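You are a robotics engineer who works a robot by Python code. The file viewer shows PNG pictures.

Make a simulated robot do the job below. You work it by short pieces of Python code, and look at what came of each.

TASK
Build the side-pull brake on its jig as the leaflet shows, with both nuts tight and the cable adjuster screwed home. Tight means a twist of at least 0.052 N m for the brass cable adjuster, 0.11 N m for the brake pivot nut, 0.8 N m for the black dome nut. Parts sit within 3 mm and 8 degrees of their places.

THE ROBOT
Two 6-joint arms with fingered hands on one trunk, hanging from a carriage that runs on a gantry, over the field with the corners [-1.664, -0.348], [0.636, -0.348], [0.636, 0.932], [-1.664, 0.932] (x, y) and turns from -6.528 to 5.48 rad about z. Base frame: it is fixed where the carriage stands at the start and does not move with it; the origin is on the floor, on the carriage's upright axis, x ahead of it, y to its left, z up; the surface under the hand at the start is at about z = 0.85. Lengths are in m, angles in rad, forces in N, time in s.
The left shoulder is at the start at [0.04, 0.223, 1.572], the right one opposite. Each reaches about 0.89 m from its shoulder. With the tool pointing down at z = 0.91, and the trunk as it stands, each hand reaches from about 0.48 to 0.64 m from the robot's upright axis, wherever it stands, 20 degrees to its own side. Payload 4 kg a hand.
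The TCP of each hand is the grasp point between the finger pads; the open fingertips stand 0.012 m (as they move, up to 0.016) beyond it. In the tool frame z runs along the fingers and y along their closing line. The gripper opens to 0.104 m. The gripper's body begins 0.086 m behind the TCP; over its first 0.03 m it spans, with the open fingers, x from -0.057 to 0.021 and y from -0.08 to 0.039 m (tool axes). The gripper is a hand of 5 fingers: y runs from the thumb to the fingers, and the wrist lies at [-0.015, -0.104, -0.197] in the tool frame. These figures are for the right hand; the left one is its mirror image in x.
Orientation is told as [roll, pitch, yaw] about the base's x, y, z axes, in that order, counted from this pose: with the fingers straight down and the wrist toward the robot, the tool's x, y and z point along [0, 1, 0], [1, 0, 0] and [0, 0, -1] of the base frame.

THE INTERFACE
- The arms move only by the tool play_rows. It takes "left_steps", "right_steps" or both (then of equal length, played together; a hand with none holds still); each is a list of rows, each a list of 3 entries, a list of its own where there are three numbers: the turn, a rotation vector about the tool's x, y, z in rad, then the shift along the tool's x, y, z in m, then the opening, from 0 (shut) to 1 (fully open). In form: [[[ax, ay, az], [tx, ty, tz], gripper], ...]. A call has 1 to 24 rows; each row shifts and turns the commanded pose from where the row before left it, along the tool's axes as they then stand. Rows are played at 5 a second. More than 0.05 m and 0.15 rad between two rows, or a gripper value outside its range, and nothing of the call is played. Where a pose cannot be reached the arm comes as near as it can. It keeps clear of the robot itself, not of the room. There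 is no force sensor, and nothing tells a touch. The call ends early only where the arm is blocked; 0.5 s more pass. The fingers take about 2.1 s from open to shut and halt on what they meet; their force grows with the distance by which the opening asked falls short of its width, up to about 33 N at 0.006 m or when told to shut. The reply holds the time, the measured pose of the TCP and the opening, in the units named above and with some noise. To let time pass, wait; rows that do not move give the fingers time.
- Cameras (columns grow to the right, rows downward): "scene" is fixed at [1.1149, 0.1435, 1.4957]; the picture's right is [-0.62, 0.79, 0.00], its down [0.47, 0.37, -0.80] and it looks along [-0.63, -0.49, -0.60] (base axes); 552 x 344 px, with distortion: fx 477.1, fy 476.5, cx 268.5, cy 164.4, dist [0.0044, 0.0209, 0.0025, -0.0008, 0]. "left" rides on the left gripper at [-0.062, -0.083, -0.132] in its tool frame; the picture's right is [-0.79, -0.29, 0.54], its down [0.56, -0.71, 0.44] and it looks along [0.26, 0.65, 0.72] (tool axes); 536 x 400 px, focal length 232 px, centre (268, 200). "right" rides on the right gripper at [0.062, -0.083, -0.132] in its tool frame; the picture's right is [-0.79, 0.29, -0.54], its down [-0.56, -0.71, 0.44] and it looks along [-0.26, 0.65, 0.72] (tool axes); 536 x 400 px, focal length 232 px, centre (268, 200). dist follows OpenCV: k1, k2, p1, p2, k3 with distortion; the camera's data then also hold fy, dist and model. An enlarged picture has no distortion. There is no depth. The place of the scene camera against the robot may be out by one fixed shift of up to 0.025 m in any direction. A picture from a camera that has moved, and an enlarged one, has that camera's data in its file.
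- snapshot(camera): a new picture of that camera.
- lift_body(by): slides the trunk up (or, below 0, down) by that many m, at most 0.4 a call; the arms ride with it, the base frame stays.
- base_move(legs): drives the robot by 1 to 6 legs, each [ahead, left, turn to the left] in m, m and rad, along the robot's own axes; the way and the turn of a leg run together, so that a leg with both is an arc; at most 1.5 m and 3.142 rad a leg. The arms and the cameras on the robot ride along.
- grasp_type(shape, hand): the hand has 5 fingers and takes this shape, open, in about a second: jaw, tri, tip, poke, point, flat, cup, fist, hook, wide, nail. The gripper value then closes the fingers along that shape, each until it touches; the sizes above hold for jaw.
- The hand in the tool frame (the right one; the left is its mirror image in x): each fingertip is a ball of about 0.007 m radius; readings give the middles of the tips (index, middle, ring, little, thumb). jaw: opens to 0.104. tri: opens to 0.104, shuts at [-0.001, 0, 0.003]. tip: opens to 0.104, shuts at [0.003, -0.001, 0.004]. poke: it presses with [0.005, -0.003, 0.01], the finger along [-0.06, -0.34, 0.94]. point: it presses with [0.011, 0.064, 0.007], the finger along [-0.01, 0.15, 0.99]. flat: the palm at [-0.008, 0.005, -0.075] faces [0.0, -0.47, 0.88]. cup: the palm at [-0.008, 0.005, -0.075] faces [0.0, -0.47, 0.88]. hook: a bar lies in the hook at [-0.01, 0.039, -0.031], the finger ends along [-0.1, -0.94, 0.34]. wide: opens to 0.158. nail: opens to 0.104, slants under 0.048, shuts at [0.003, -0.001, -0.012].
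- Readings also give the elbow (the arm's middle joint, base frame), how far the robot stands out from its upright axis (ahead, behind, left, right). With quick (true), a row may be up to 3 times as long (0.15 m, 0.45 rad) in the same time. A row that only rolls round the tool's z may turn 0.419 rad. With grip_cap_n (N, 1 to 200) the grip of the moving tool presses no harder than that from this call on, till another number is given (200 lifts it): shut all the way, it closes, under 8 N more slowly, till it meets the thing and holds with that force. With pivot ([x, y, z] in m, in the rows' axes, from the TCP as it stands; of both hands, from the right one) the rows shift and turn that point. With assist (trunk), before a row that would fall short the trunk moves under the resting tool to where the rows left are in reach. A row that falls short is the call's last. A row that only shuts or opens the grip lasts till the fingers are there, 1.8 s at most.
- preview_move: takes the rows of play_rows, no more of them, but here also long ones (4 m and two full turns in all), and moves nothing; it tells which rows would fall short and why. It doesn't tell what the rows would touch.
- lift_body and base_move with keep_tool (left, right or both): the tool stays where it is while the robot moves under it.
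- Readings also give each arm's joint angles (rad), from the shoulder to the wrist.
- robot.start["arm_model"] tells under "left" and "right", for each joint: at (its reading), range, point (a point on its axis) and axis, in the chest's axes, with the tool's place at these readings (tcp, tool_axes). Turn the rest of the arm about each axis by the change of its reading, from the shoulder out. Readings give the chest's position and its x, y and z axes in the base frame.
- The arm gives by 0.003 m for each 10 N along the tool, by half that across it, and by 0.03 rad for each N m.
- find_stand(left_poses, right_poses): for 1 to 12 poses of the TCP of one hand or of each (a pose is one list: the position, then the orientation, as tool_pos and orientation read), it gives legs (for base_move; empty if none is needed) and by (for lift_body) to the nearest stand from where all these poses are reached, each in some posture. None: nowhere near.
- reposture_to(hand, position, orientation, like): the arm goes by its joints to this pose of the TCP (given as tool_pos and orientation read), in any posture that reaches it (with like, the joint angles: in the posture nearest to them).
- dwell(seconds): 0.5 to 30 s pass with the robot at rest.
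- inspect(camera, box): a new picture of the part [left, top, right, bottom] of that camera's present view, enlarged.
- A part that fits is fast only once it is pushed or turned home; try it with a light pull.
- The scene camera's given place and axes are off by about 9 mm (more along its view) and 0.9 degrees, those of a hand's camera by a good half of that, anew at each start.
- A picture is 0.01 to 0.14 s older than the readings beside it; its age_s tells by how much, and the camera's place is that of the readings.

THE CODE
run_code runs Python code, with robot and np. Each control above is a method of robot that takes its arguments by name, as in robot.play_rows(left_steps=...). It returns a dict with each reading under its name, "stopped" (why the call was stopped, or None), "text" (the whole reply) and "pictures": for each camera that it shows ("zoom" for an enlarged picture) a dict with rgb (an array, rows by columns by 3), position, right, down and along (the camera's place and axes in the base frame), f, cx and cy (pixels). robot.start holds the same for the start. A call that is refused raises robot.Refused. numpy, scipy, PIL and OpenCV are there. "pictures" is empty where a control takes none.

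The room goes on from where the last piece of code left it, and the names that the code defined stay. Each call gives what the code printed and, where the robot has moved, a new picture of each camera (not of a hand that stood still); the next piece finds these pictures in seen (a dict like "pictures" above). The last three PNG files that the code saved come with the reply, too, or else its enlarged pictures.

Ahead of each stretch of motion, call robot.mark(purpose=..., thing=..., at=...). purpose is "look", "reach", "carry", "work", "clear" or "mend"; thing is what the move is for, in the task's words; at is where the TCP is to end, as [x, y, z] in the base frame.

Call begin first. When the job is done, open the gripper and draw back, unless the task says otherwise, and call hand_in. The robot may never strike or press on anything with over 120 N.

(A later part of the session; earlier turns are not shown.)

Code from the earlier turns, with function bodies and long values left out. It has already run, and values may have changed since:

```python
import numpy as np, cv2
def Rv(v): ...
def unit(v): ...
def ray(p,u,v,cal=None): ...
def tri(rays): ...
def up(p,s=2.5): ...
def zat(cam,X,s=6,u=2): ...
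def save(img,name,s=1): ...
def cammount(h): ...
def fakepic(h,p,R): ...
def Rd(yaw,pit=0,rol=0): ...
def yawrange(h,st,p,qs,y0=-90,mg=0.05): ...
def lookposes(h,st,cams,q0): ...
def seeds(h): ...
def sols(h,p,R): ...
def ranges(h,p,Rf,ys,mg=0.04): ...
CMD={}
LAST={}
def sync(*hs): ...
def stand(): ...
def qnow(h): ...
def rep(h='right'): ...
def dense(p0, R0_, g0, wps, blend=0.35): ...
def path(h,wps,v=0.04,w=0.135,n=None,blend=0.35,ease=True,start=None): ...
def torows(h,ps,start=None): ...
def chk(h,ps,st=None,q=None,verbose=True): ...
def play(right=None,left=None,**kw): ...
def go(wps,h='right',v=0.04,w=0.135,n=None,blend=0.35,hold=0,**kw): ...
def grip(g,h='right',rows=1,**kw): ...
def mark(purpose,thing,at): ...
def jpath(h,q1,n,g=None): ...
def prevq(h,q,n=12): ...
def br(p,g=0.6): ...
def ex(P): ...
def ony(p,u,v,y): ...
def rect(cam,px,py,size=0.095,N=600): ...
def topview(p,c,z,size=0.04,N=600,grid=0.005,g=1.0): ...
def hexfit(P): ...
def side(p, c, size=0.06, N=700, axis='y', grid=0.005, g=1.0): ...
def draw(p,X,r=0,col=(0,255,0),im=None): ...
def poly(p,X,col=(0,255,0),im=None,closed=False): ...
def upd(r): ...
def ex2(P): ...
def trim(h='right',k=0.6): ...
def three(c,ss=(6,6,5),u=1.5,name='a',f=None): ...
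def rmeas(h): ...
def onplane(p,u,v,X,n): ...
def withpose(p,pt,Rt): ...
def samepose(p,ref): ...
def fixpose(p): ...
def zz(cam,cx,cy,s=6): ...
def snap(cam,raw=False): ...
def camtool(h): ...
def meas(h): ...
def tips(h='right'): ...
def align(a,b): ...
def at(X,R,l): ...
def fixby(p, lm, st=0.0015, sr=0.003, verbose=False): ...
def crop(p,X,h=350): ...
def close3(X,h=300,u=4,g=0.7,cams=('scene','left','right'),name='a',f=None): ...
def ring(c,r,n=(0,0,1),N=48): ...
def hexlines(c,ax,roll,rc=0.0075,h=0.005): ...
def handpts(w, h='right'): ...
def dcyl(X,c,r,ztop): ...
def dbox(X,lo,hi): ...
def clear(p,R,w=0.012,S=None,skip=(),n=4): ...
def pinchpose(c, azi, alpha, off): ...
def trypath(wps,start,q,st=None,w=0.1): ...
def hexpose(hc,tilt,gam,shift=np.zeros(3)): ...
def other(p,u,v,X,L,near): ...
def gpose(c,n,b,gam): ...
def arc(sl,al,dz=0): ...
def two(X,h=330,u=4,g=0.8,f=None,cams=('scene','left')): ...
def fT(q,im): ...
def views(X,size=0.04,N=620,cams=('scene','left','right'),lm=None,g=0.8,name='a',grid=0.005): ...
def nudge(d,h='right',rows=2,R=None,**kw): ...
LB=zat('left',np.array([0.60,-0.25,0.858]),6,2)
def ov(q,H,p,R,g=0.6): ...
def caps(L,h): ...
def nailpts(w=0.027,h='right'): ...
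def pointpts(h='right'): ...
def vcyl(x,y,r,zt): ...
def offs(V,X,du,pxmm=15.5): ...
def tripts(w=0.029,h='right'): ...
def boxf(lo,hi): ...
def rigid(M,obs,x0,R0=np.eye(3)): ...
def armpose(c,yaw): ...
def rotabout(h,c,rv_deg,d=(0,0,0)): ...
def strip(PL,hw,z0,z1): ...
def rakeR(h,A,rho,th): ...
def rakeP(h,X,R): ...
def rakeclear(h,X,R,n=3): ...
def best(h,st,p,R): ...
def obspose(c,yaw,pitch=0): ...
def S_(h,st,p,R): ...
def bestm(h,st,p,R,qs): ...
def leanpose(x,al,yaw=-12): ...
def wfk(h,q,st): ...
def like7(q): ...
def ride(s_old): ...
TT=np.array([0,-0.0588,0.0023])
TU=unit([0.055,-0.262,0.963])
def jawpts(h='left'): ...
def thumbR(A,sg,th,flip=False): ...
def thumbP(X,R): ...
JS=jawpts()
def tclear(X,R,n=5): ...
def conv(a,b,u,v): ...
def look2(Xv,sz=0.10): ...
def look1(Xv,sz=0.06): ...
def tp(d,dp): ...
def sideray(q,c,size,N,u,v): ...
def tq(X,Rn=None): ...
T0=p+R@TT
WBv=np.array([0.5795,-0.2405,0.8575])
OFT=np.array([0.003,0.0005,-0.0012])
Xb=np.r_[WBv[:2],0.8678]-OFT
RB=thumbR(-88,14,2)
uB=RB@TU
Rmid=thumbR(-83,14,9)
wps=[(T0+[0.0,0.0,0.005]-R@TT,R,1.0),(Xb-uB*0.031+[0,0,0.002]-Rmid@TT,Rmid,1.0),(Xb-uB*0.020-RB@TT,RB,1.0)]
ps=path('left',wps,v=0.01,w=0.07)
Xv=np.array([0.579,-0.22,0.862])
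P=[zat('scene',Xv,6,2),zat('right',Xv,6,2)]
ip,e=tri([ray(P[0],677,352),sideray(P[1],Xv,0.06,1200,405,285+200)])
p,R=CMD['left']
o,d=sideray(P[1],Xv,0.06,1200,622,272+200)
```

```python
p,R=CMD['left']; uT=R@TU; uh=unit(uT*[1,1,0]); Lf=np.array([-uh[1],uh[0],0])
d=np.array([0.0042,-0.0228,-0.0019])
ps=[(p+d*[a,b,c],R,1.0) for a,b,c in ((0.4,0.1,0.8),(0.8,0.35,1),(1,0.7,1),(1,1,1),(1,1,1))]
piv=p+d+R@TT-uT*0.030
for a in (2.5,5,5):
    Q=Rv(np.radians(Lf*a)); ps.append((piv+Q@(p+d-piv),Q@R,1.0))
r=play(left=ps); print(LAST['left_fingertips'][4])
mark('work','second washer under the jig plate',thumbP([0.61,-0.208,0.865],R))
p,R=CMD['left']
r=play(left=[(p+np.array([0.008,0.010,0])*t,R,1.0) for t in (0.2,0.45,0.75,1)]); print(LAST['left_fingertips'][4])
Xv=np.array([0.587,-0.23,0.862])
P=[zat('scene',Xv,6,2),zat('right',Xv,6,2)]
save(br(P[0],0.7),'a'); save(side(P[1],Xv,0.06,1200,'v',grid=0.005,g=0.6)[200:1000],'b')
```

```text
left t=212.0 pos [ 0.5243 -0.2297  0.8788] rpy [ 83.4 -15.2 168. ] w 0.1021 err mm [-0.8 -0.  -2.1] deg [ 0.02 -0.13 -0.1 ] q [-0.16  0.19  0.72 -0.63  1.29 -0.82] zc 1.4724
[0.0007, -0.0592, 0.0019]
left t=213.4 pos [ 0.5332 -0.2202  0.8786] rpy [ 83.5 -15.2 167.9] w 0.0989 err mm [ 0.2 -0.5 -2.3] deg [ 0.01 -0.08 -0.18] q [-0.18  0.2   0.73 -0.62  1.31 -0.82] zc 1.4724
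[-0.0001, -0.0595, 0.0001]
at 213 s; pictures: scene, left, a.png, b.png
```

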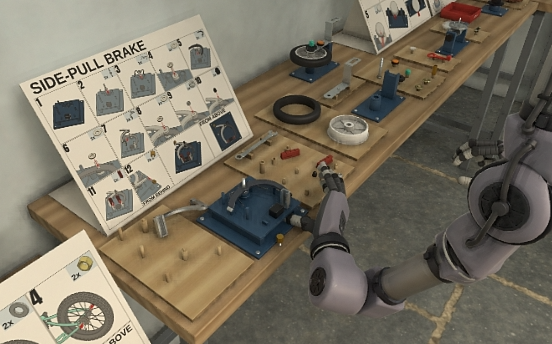

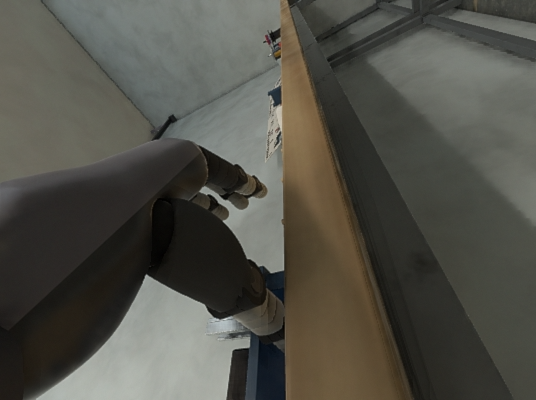

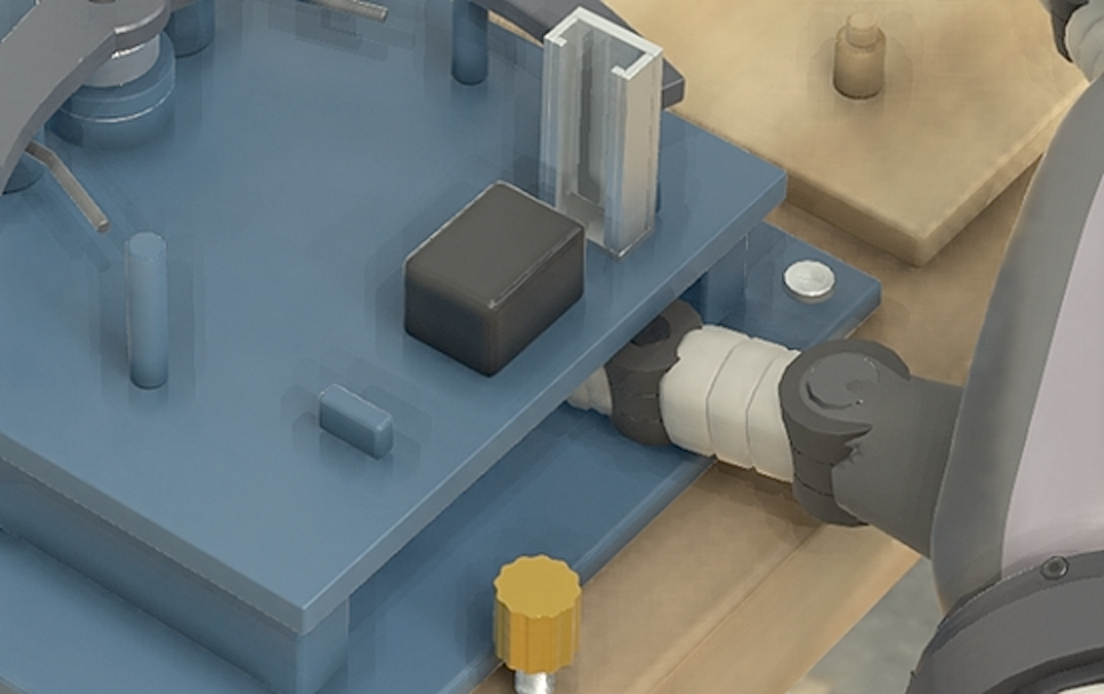

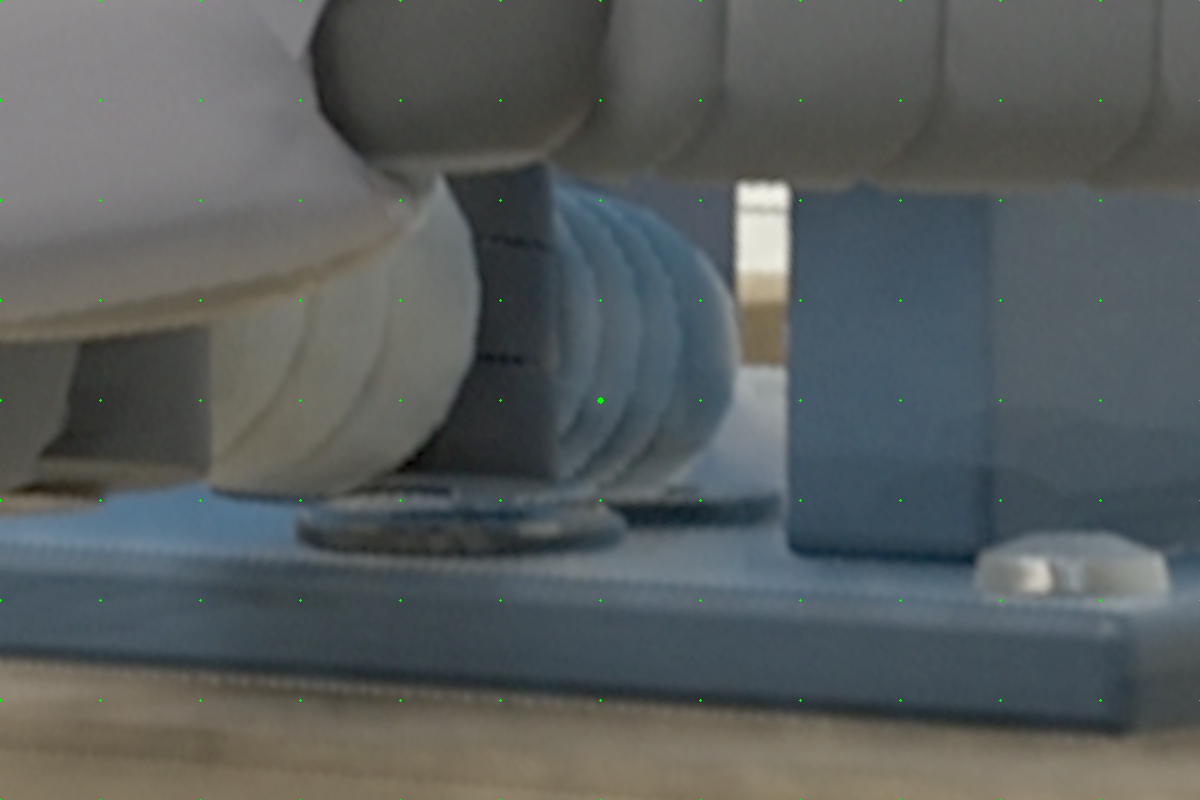

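```python
p,R=CMD['left']; T0=p+R@TT
wps=[tp([3,4,0],2.5),tp([13,9,-0.2],5),tp([21,18,-0.3],8)]
ps=path('left',wps,v=0.005,w=0.05); print(len(ps)); chk('left',ps); print([clear(a+OFT*[0,0,1],b,S=JS,n=1,skip=('base','table'))[0] for a,b,g in ps])
r=play(left=ps); print(LAST['left_fingertips'][4])
Xv=np.array([0.597,-0.214,0.862])
P=[zat('scene',Xv,6,2),zat('right',Xv,6,2)]
save(br(P[0],0.7),'a'); save(side(P[1],Xv,0.06,1200,'v',grid=0.005,g=0.6)[200:1000],'b')
```

```text
7
left rows 7 maxerr 0.0000 margin 0.38 maxdq 0.05 min|q6| 1.18 qend [-0.3   0.25  0.92 -0.62  1.18 -0.64]
[(1.3, 'plate', 5), (1.6, 'plate', 5), (2.2, 'plate', 3), (2.7, 'plate', 3), (3.3, 'plate', 2), (4.1, 'plate', 2), (4.4, 'plate', 1)]
left t=215.3 pos [ 0.5532 -0.2044  0.8809] rpy [ 75.4 -16.8 170.3] w 0.1 err mm [-0.9 -0.3 -1.8] deg [-0.05 -0.29 -0.07] q [-0.3   0.25  0.91 -0.62  1.18 -0.64] zc 1.4724
[-0.0002, -0.0616, 0.0002]
at 215 s; pictures: scene, left, a.png, b.png
```

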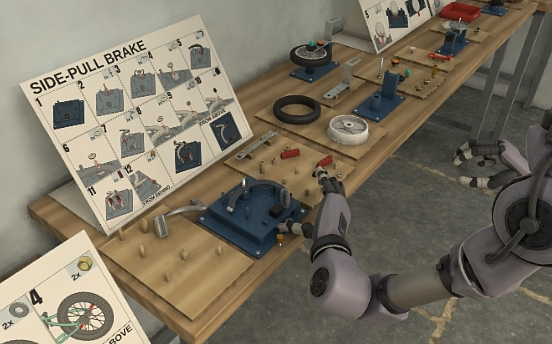

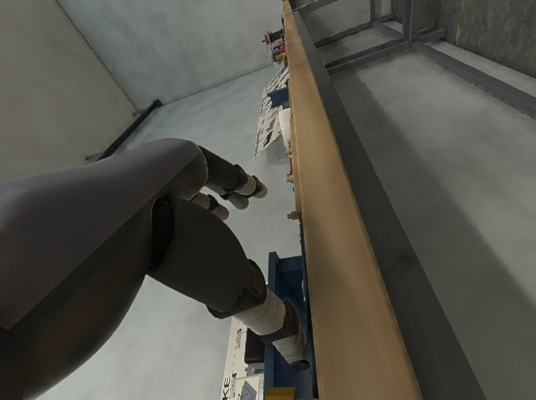

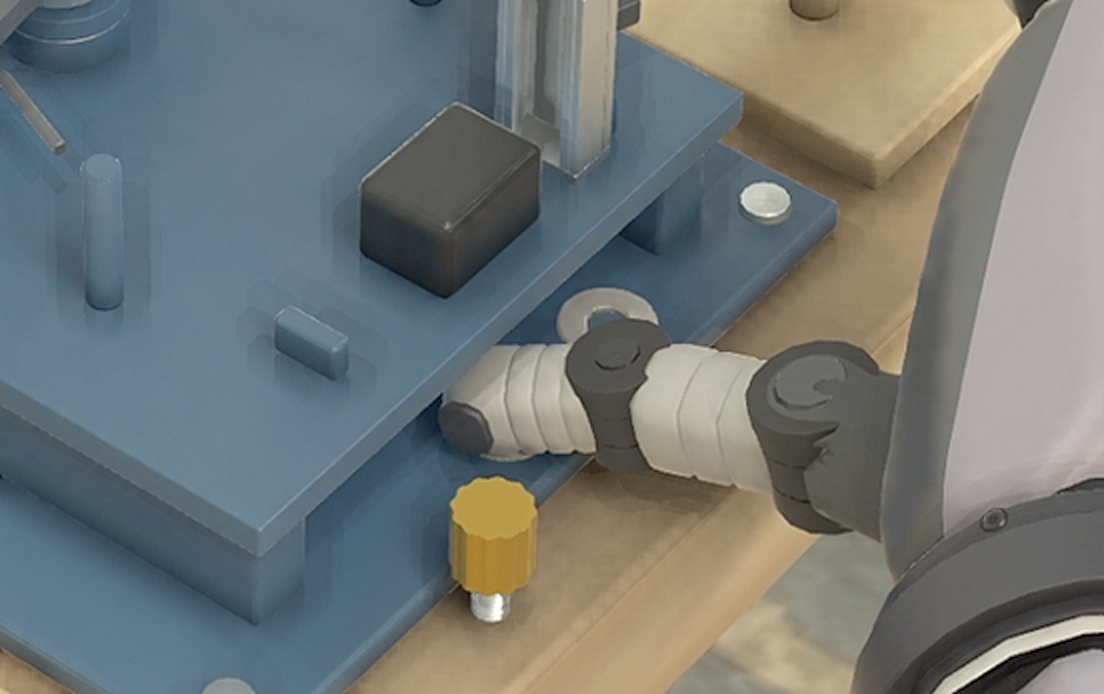

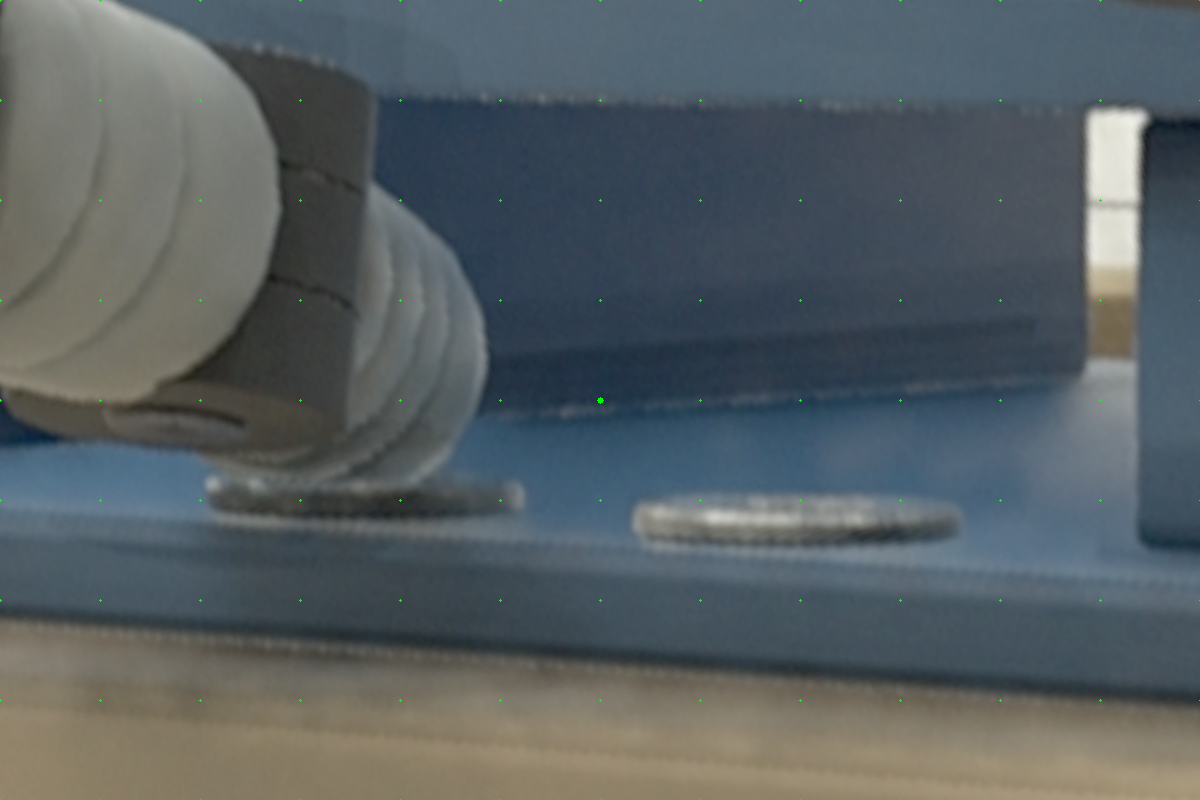

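```python
wB,e=tri([ray(P[0],503,425),sideray(P[1],Xv,0.06,1200,365,486+200)]); wC,e2=tri([ray(P[0],607,321),sideray(P[1],Xv,0.06,1200,797,507+200)]); print(wB,e,wC,e2)
ball,e=tri([ray(P[0],497,397),sideray(P[1],Xv,0.06,1200,335,338+200)]); print(ball,e)
p,R=CMD['left']; T0=p+R@TT; print(T0)
dB=np.array([0.6115,-0.2062,wB[2]])-wB; print(dB)
r=play(left=[(p+dB*t+[0,0,-0.0003],R,1.0) for t in (0.25,0.6,1,1)])
Xv=np.array([0.597,-0.21,0.862])
P=[zat('scene',Xv,6,2),zat('right',Xv,6,2)]
save(br(P[0],0.7),'a'); save(side(P[1],Xv,0.06,1200,'v',grid=0.005,g=0.6)[200:1000],'b')
```

```text
[ 0.6112 -0.2126  0.8572] [0. 0.] [ 0.5835 -0.2131  0.8576] [0.0004 0.0004]
[ 0.6131 -0.2125  0.8646] [0.0001 0.0001]
[ 0.609  -0.2156  0.8649]
[0.0003 0.0064 0.    ]
left t=216.3 pos [ 0.5541 -0.1968  0.8811] rpy [ 75.4 -16.8 170.3] w 0.1006 err mm [-0.3  0.9 -1.3] deg [-0.06 -0.3  -0.04] q [-0.31  0.25  0.92 -0.62  1.18 -0.65] zc 1.4724
at 216 s; pictures: scene, left, a.png, b.png
```

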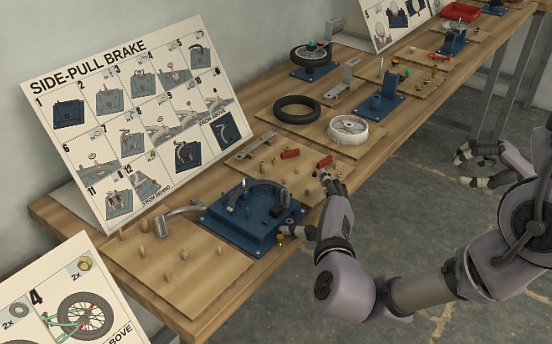

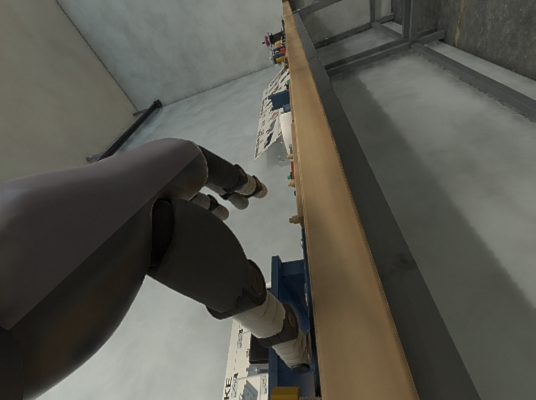

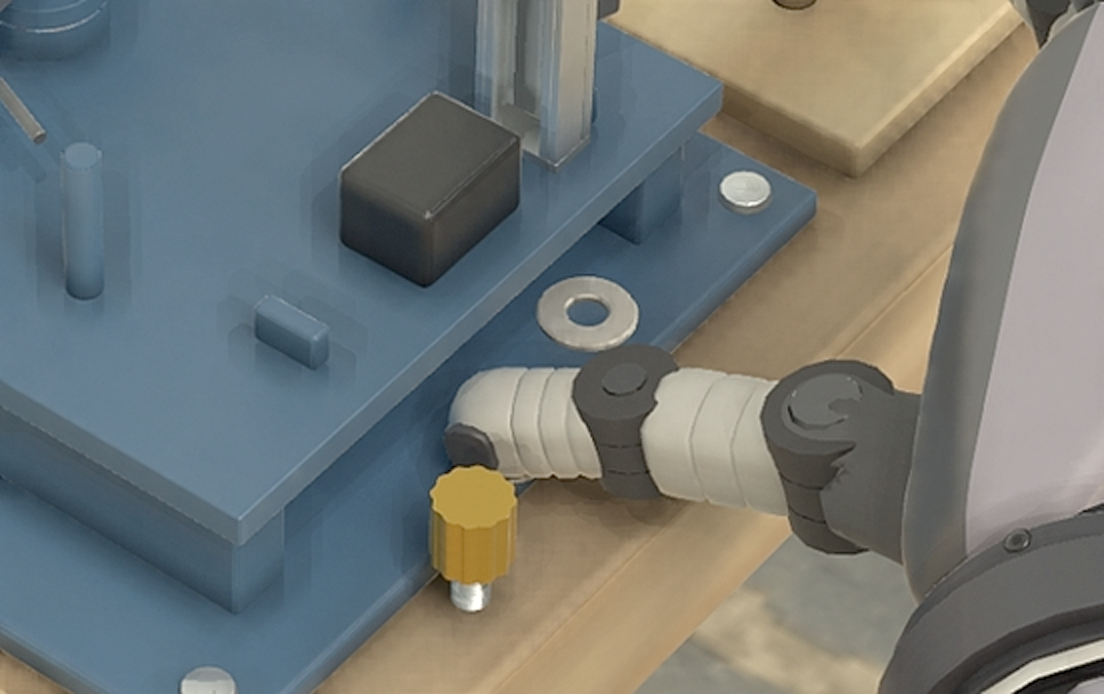

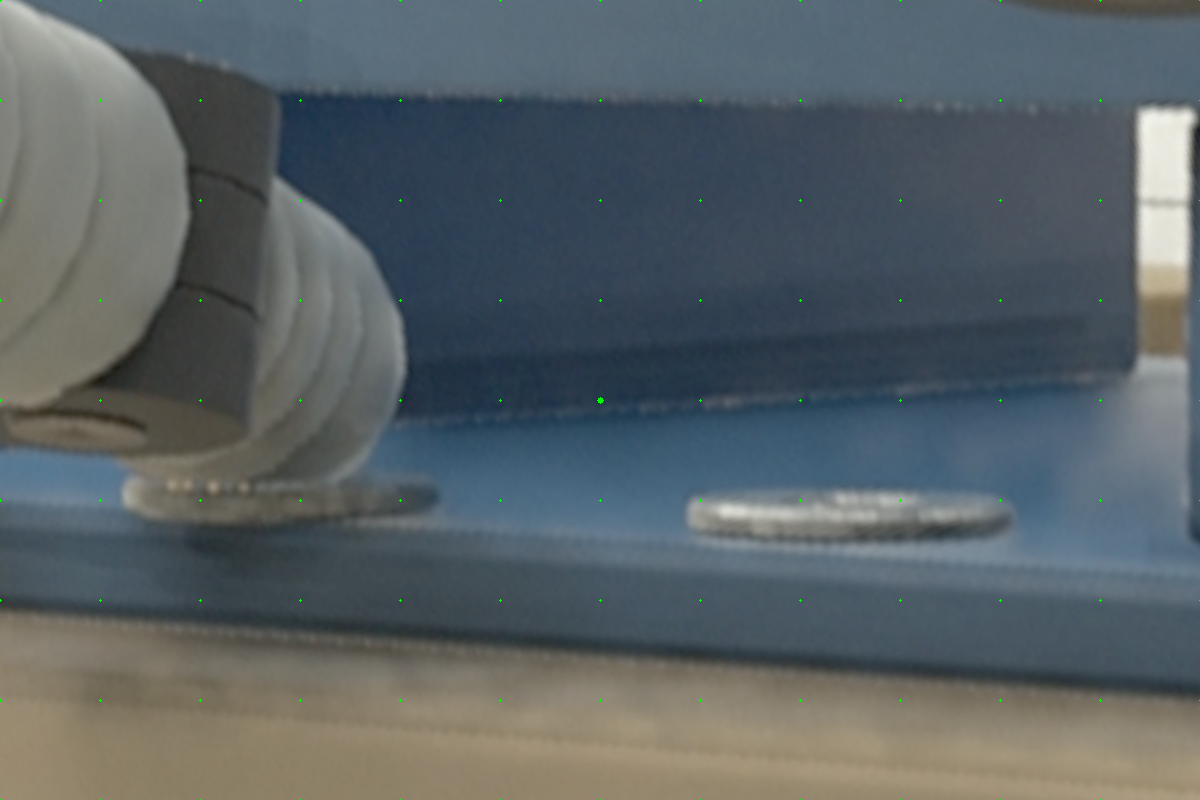

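```python
p,R=CMD['left']; D=np.array([-0.0285,-0.0078,0])
mark('mend','washer on the jig lip',p+D)
r=play(left=[(p+D*t+[0,0,z],R,1.0) for t,z in ((0,0.003),(0.3,0.004),(0.7,0.0035),(1,0.003),(1,0.001),(1,-0.0002),(1,-0.0002))])
Xv=np.array([0.590,-0.21,0.862])
P=[zat('scene',Xv,6,2),zat('right',Xv,6,2)]
save(br(P[0],0.7),'a'); save(side(P[1],Xv,0.06,1200,'v',grid=0.005,g=0.6)[200:1000],'b')
```

```text
left t=218.0 pos [ 0.5269 -0.2041  0.8808] rpy [ 75.4 -16.6 170.3] w 0.0973 err mm [ 1.   1.4 -1.4] deg [-0.15 -0.4   0.01] q [-0.3   0.2   0.95 -0.66  1.13 -0.65] zc 1.4724
at 220 s; pictures: scene, left, a.png, b.png
```

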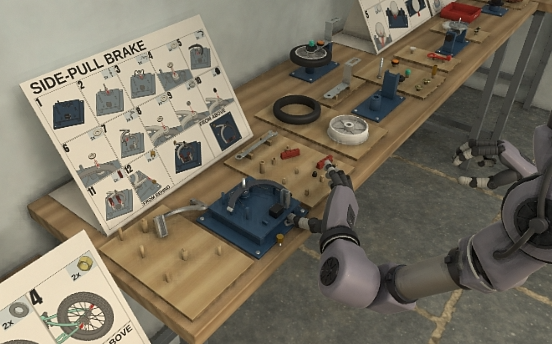

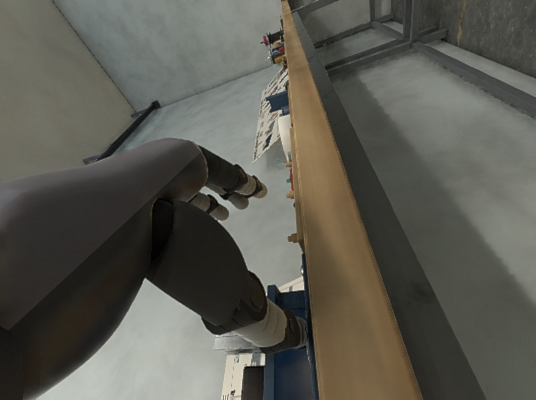

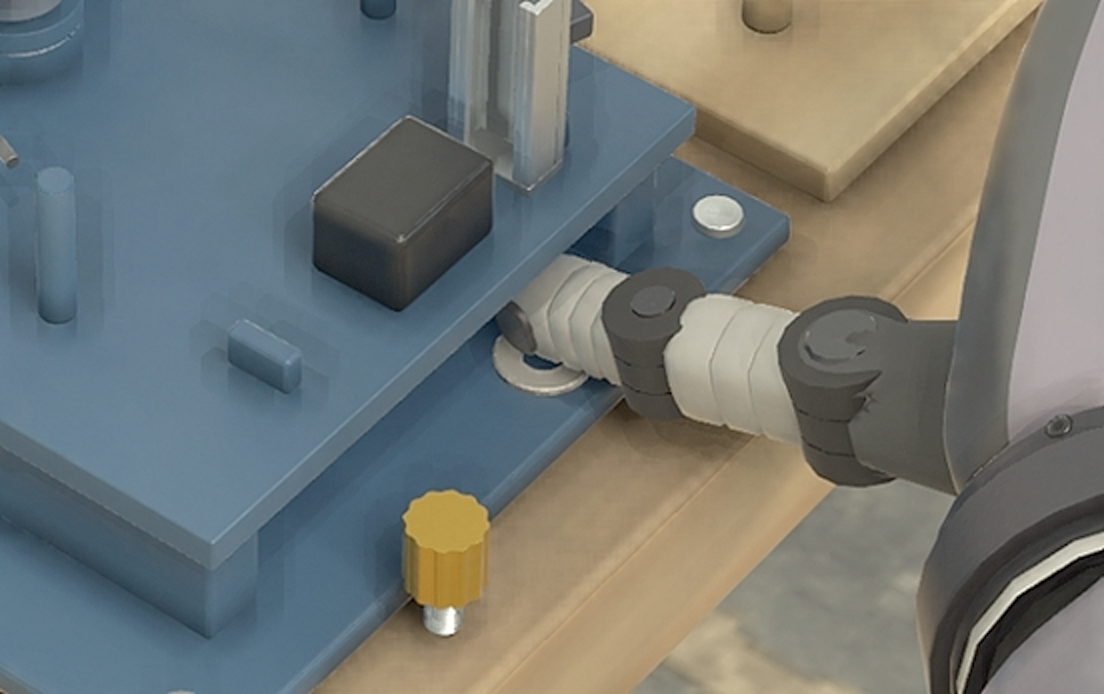

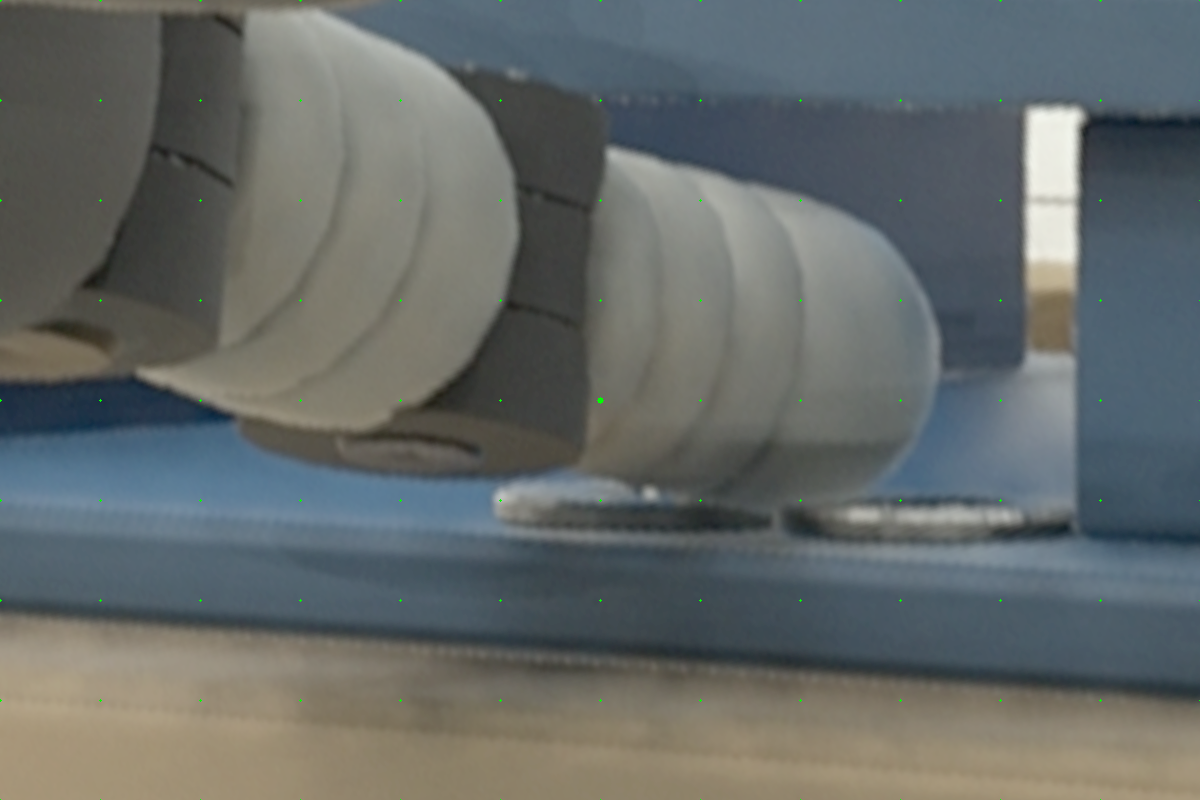

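```python
wB,e=tri([ray(P[0],543,359),sideray(P[1],Xv,0.06,1200,653,495+200)]); print(wB,e)
ball,e=tri([ray(P[0],552,305),sideray(P[1],Xv,0.06,1200,782,350+200)]); print(ball,e)
p,R=CMD['left']; T0=p+R@TT; print(T0, LAST['left_fingertips'][4])
o,d=sideray(P[1],Xv,0.06,1200,940,508+200)
for s in np.arange(0.465,0.49,0.003): 
    X=o+d*s; print(X.round(4),round(np.linalg.norm(X[:2]-wB[:2])*1000,1))
Lq=zat('left',np.array([0.582,-0.214,0.858]),4,2); save(br(Lq,0.55),'a')
```

```text
[ 0.5887 -0.2125  0.8571] [0.0001 0.0001]
[ 0.5831 -0.2152  0.864 ] [0.0007 0.0007]
[ 0.5808 -0.217   0.8644] [0.0009, -0.0584, 0.0022]
[ 0.5643 -0.204   0.8581] 25.8
[ 0.5661 -0.2064  0.8579] 23.4
[ 0.5679 -0.2088  0.8577] 21.1
[ 0.5697 -0.2112  0.8575] 19.0
[ 0.5715 -0.2136  0.8573] 17.2
[ 0.5733 -0.216   0.857 ] 15.8
[ 0.5751 -0.2184  0.8568] 14.8
[ 0.5768 -0.2208  0.8566] 14.4
[ 0.5786 -0.2232  0.8564] 14.6
at 222 s; pictures: a.png
```

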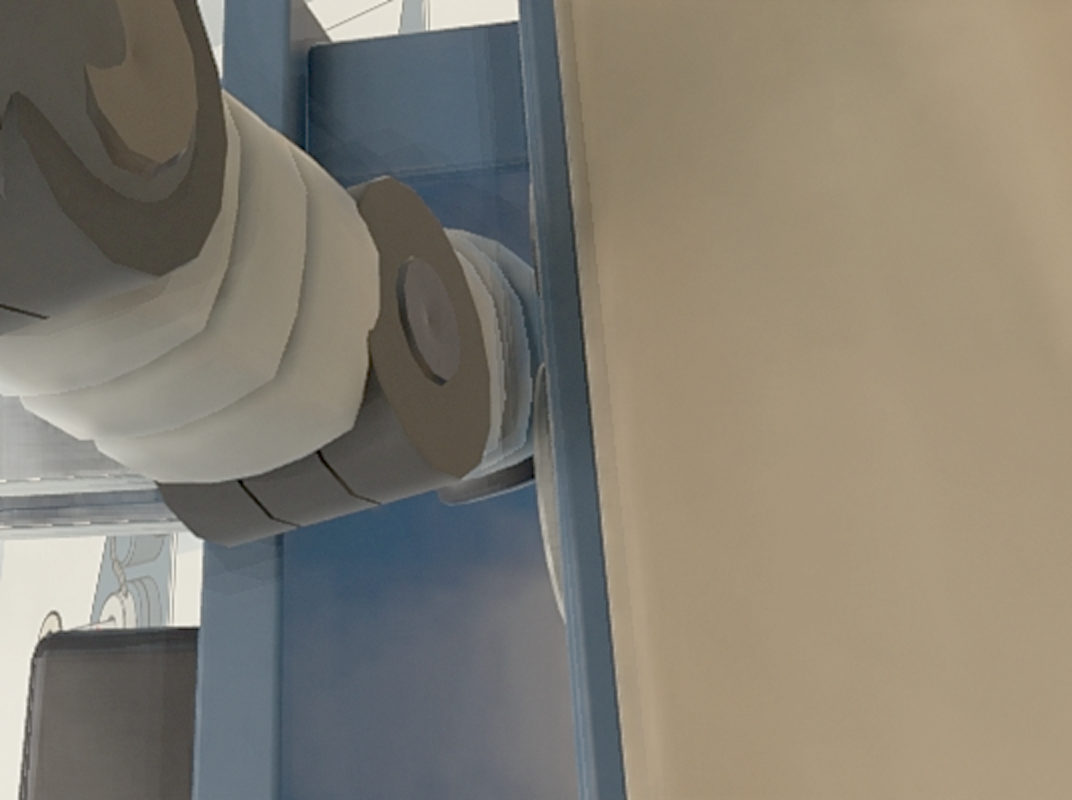

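```python
p,R=CMD['left']; D=np.array([0.0245,0.0072,0])
r=play(left=[(p+D*t,R,1.0) for t in (0.1,0.3,0.55,0.8,1,1)]+[(p+D+[0,0,z],R,1.0) for z in (0.003,0.006,0.006)])
Xv=np.array([0.595,-0.21,0.862])
P=[zat('scene',Xv,6,2),zat('right',Xv,6,2)]
save(br(P[0],0.7),'a'); save(side(P[1],Xv,0.06,1200,'v',grid=0.005,g=0.6)[200:1000],'b')
```

```text
left t=226.5 pos [ 0.5513 -0.1977  0.8861] rpy [ 75.3 -16.8 170.3] w 0.0975 err mm [ 0.8  0.6 -2.1] deg [-0.02 -0.27 -0.06] q [-0.32  0.25  0.96 -0.62  1.16 -0.64] zc 1.4724
at 229 s; pictures: scene, left, a.png, b.png
```

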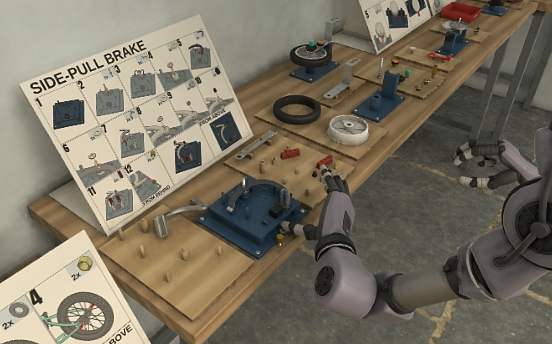

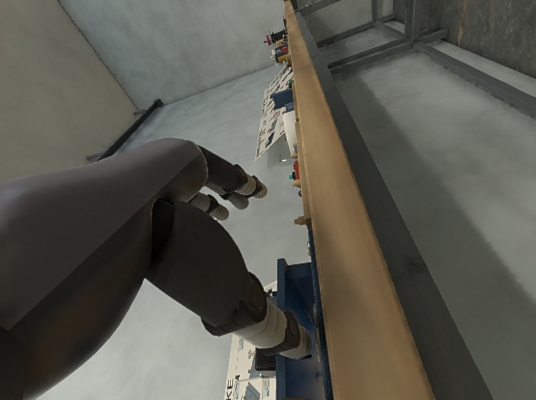

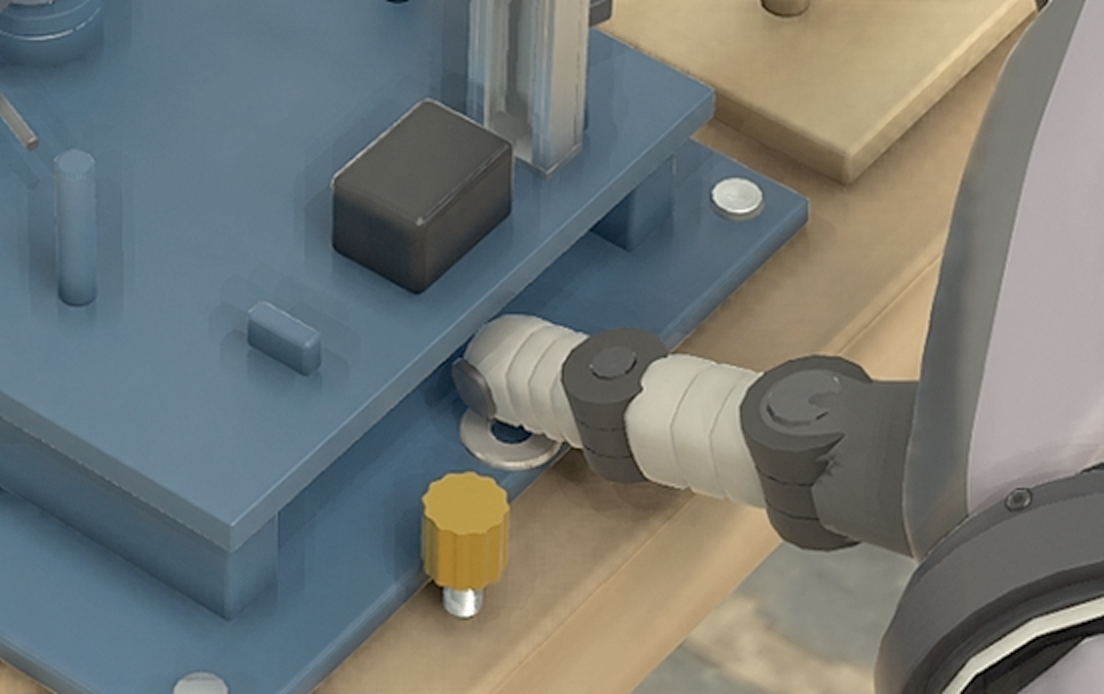

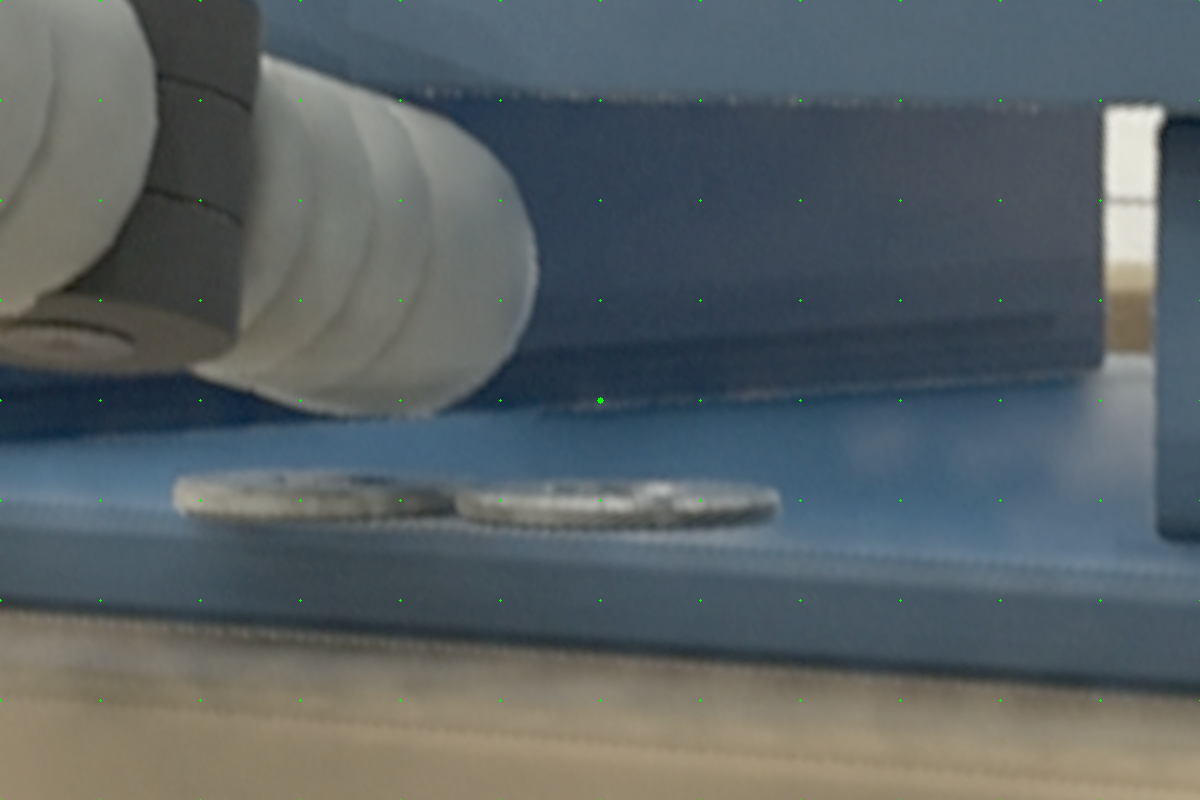

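```python
wB,e=tri([ray(P[0],511,432),sideray(P[1],Xv,0.06,1200,333,483+200)]); print(wB,e)
ball,e=tri([ray(P[0],513,366),sideray(P[1],Xv,0.06,1200,380,262+200)]); print(ball,e)
o,d=sideray(P[1],Xv,0.06,1200,617,490+200)
for s in np.arange(0.478,0.495,0.002): 
    X=o+d*s; print(X.round(4),round(np.linalg.norm(X[:2]-wB[:2])*1000,1))
Lq=zat('left',np.array([0.60,-0.21,0.858]),4,2); save(br(Lq,0.55),'a')
```

```text
[ 0.6099 -0.2068  0.8574] [0. 0.]
[ 0.6078 -0.2083  0.8687] [0.0002 0.0002]
[ 0.5877 -0.2023  0.8583] 22.6
[ 0.5889 -0.2039  0.8581] 21.1
[ 0.5902 -0.2054  0.858 ] 19.7
[ 0.5914 -0.207   0.8578] 18.4
[ 0.5927 -0.2085  0.8577] 17.2
[ 0.594  -0.2101  0.8575] 16.2
[ 0.5952 -0.2116  0.8574] 15.4
[ 0.5965 -0.2132  0.8573] 14.8
[ 0.5977 -0.2147  0.8571] 14.5
at 231 s; pictures: a.png
```

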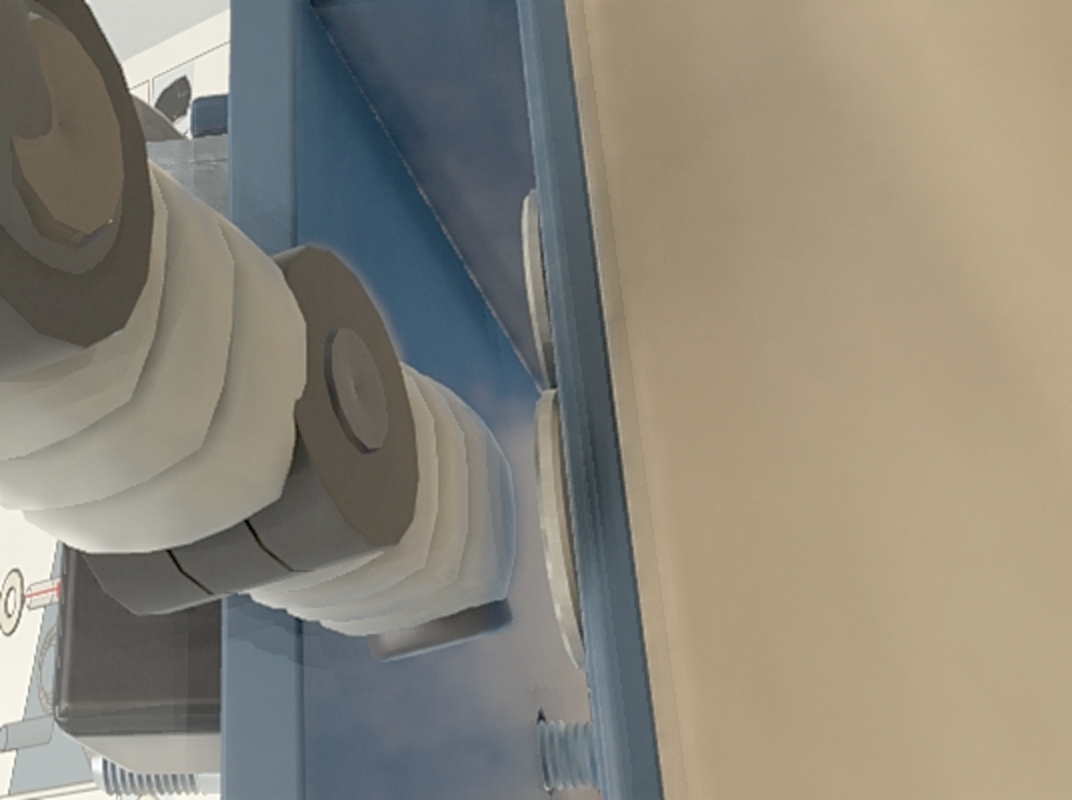

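```python
p,R=CMD['left']; D1=np.array([-0.0130,-0.0021,0]); D2=np.array([-0.0200,0.0052,0]); dz=np.array([0,0,-0.0056])
ps=[(p+D1*0.5+[0,0,-0.0005],R,1.0),(p+D1+[0,0,-0.001],R,1.0),(p+D1+[0,0,-0.002],R,1.0),(p+D1+dz*0.8,R,1.0),(p+D1+dz,R,1.0),(p+D1+dz,R,1.0)]
ps+=[(p+D1+dz+D2*t,R,1.0) for t in (0.12,0.35,0.6,0.85,1,1)]
r=play(left=ps)
Xv=np.array([0.585,-0.207,0.862])
P=[zat('scene',Xv,6,2),zat('right',Xv,6,2)]
save(br(P[0],0.7),'a'); save(side(P[1],Xv,0.06,1200,'v',grid=0.005,g=0.6)[200:1000],'b')
```

```text
left t=235.7 pos [ 0.5185 -0.1957  0.8807] rpy [ 75.4 -16.7 170.3] w 0.0925 err mm [ 1.1 -0.6 -1.9] deg [-0.09 -0.36 -0.04] q [-0.32  0.19  0.97 -0.67  1.12 -0.66] zc 1.4724
at 238 s; pictures: scene, left, a.png, b.png
```

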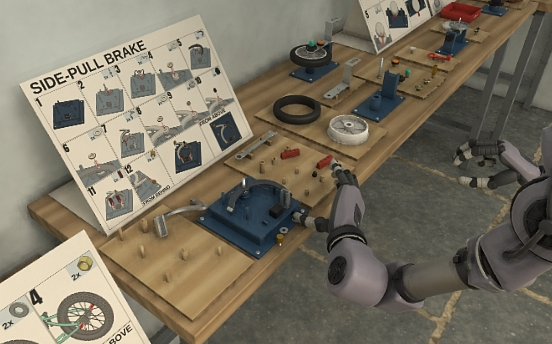

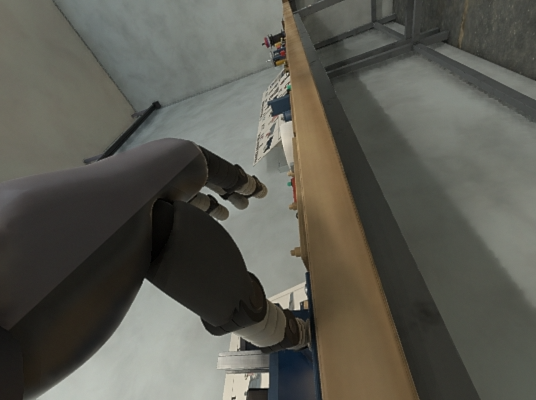

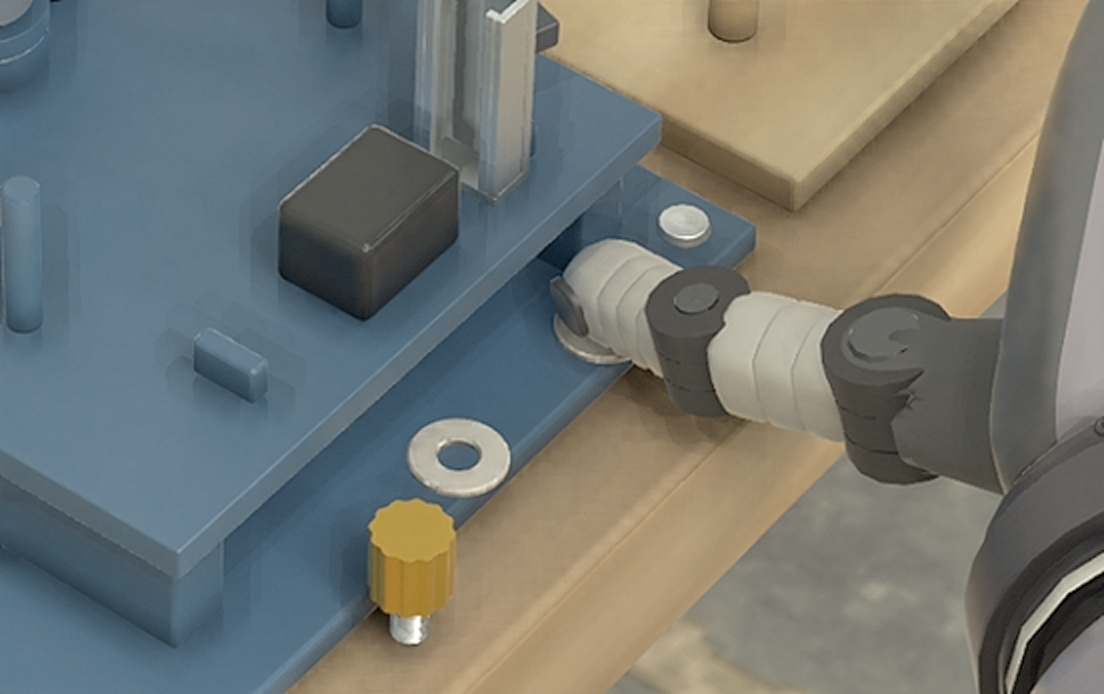

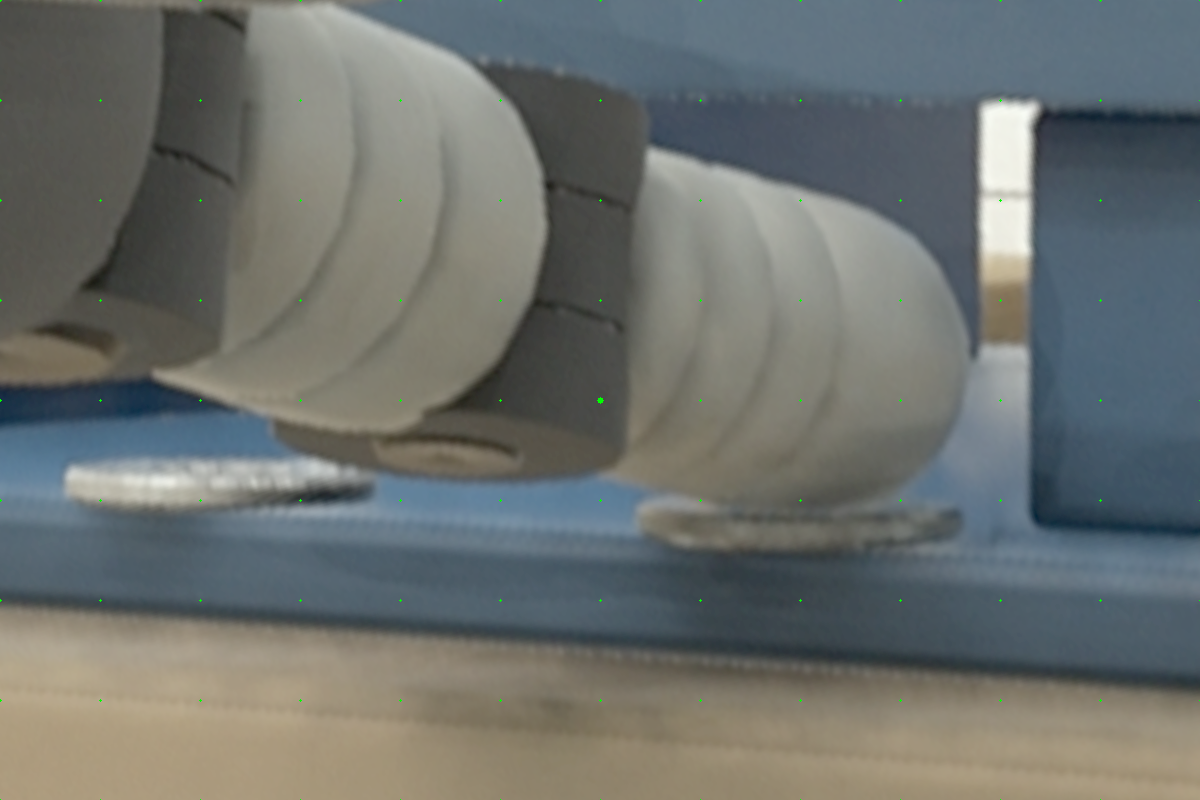

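```python
wC,e=tri([ray(P[0],606,326),sideray(P[1],Xv,0.06,1200,800,512+200)]); print(wC,e)
p,R=CMD['left']; D=np.array([0.0012,-0.2050-wC[1],0]); print(D)
r=play(left=[(p+D*t+[0,0,z],R,1.0) for t,z in ((0.6,0),(1,0),(1,0),(1,0.003),(1,0.006),(1,0.006))])
P=[zat('scene',Xv,6,2),zat('right',Xv,6,2)]
save(br(P[0],0.7),'a'); save(side(P[1],Xv,0.06,1200,'v',grid=0.005,g=0.6)[200:1000],'b')
```

```text
[ 0.5716 -0.2061  0.8572] [0.0001 0.0001]
[0.0012 0.0011 0.    ]
left t=241.4 pos [ 0.5186 -0.1948  0.8874] rpy [ 75.3 -16.8 170.3] w 0.1026 err mm [-0.1 -0.7 -1.2] deg [-0.02 -0.25 -0.08] q [-0.34  0.19  1.02 -0.67  1.1  -0.64] zc 1.4724
at 241 s; pictures: scene, left, a.png, b.png
```

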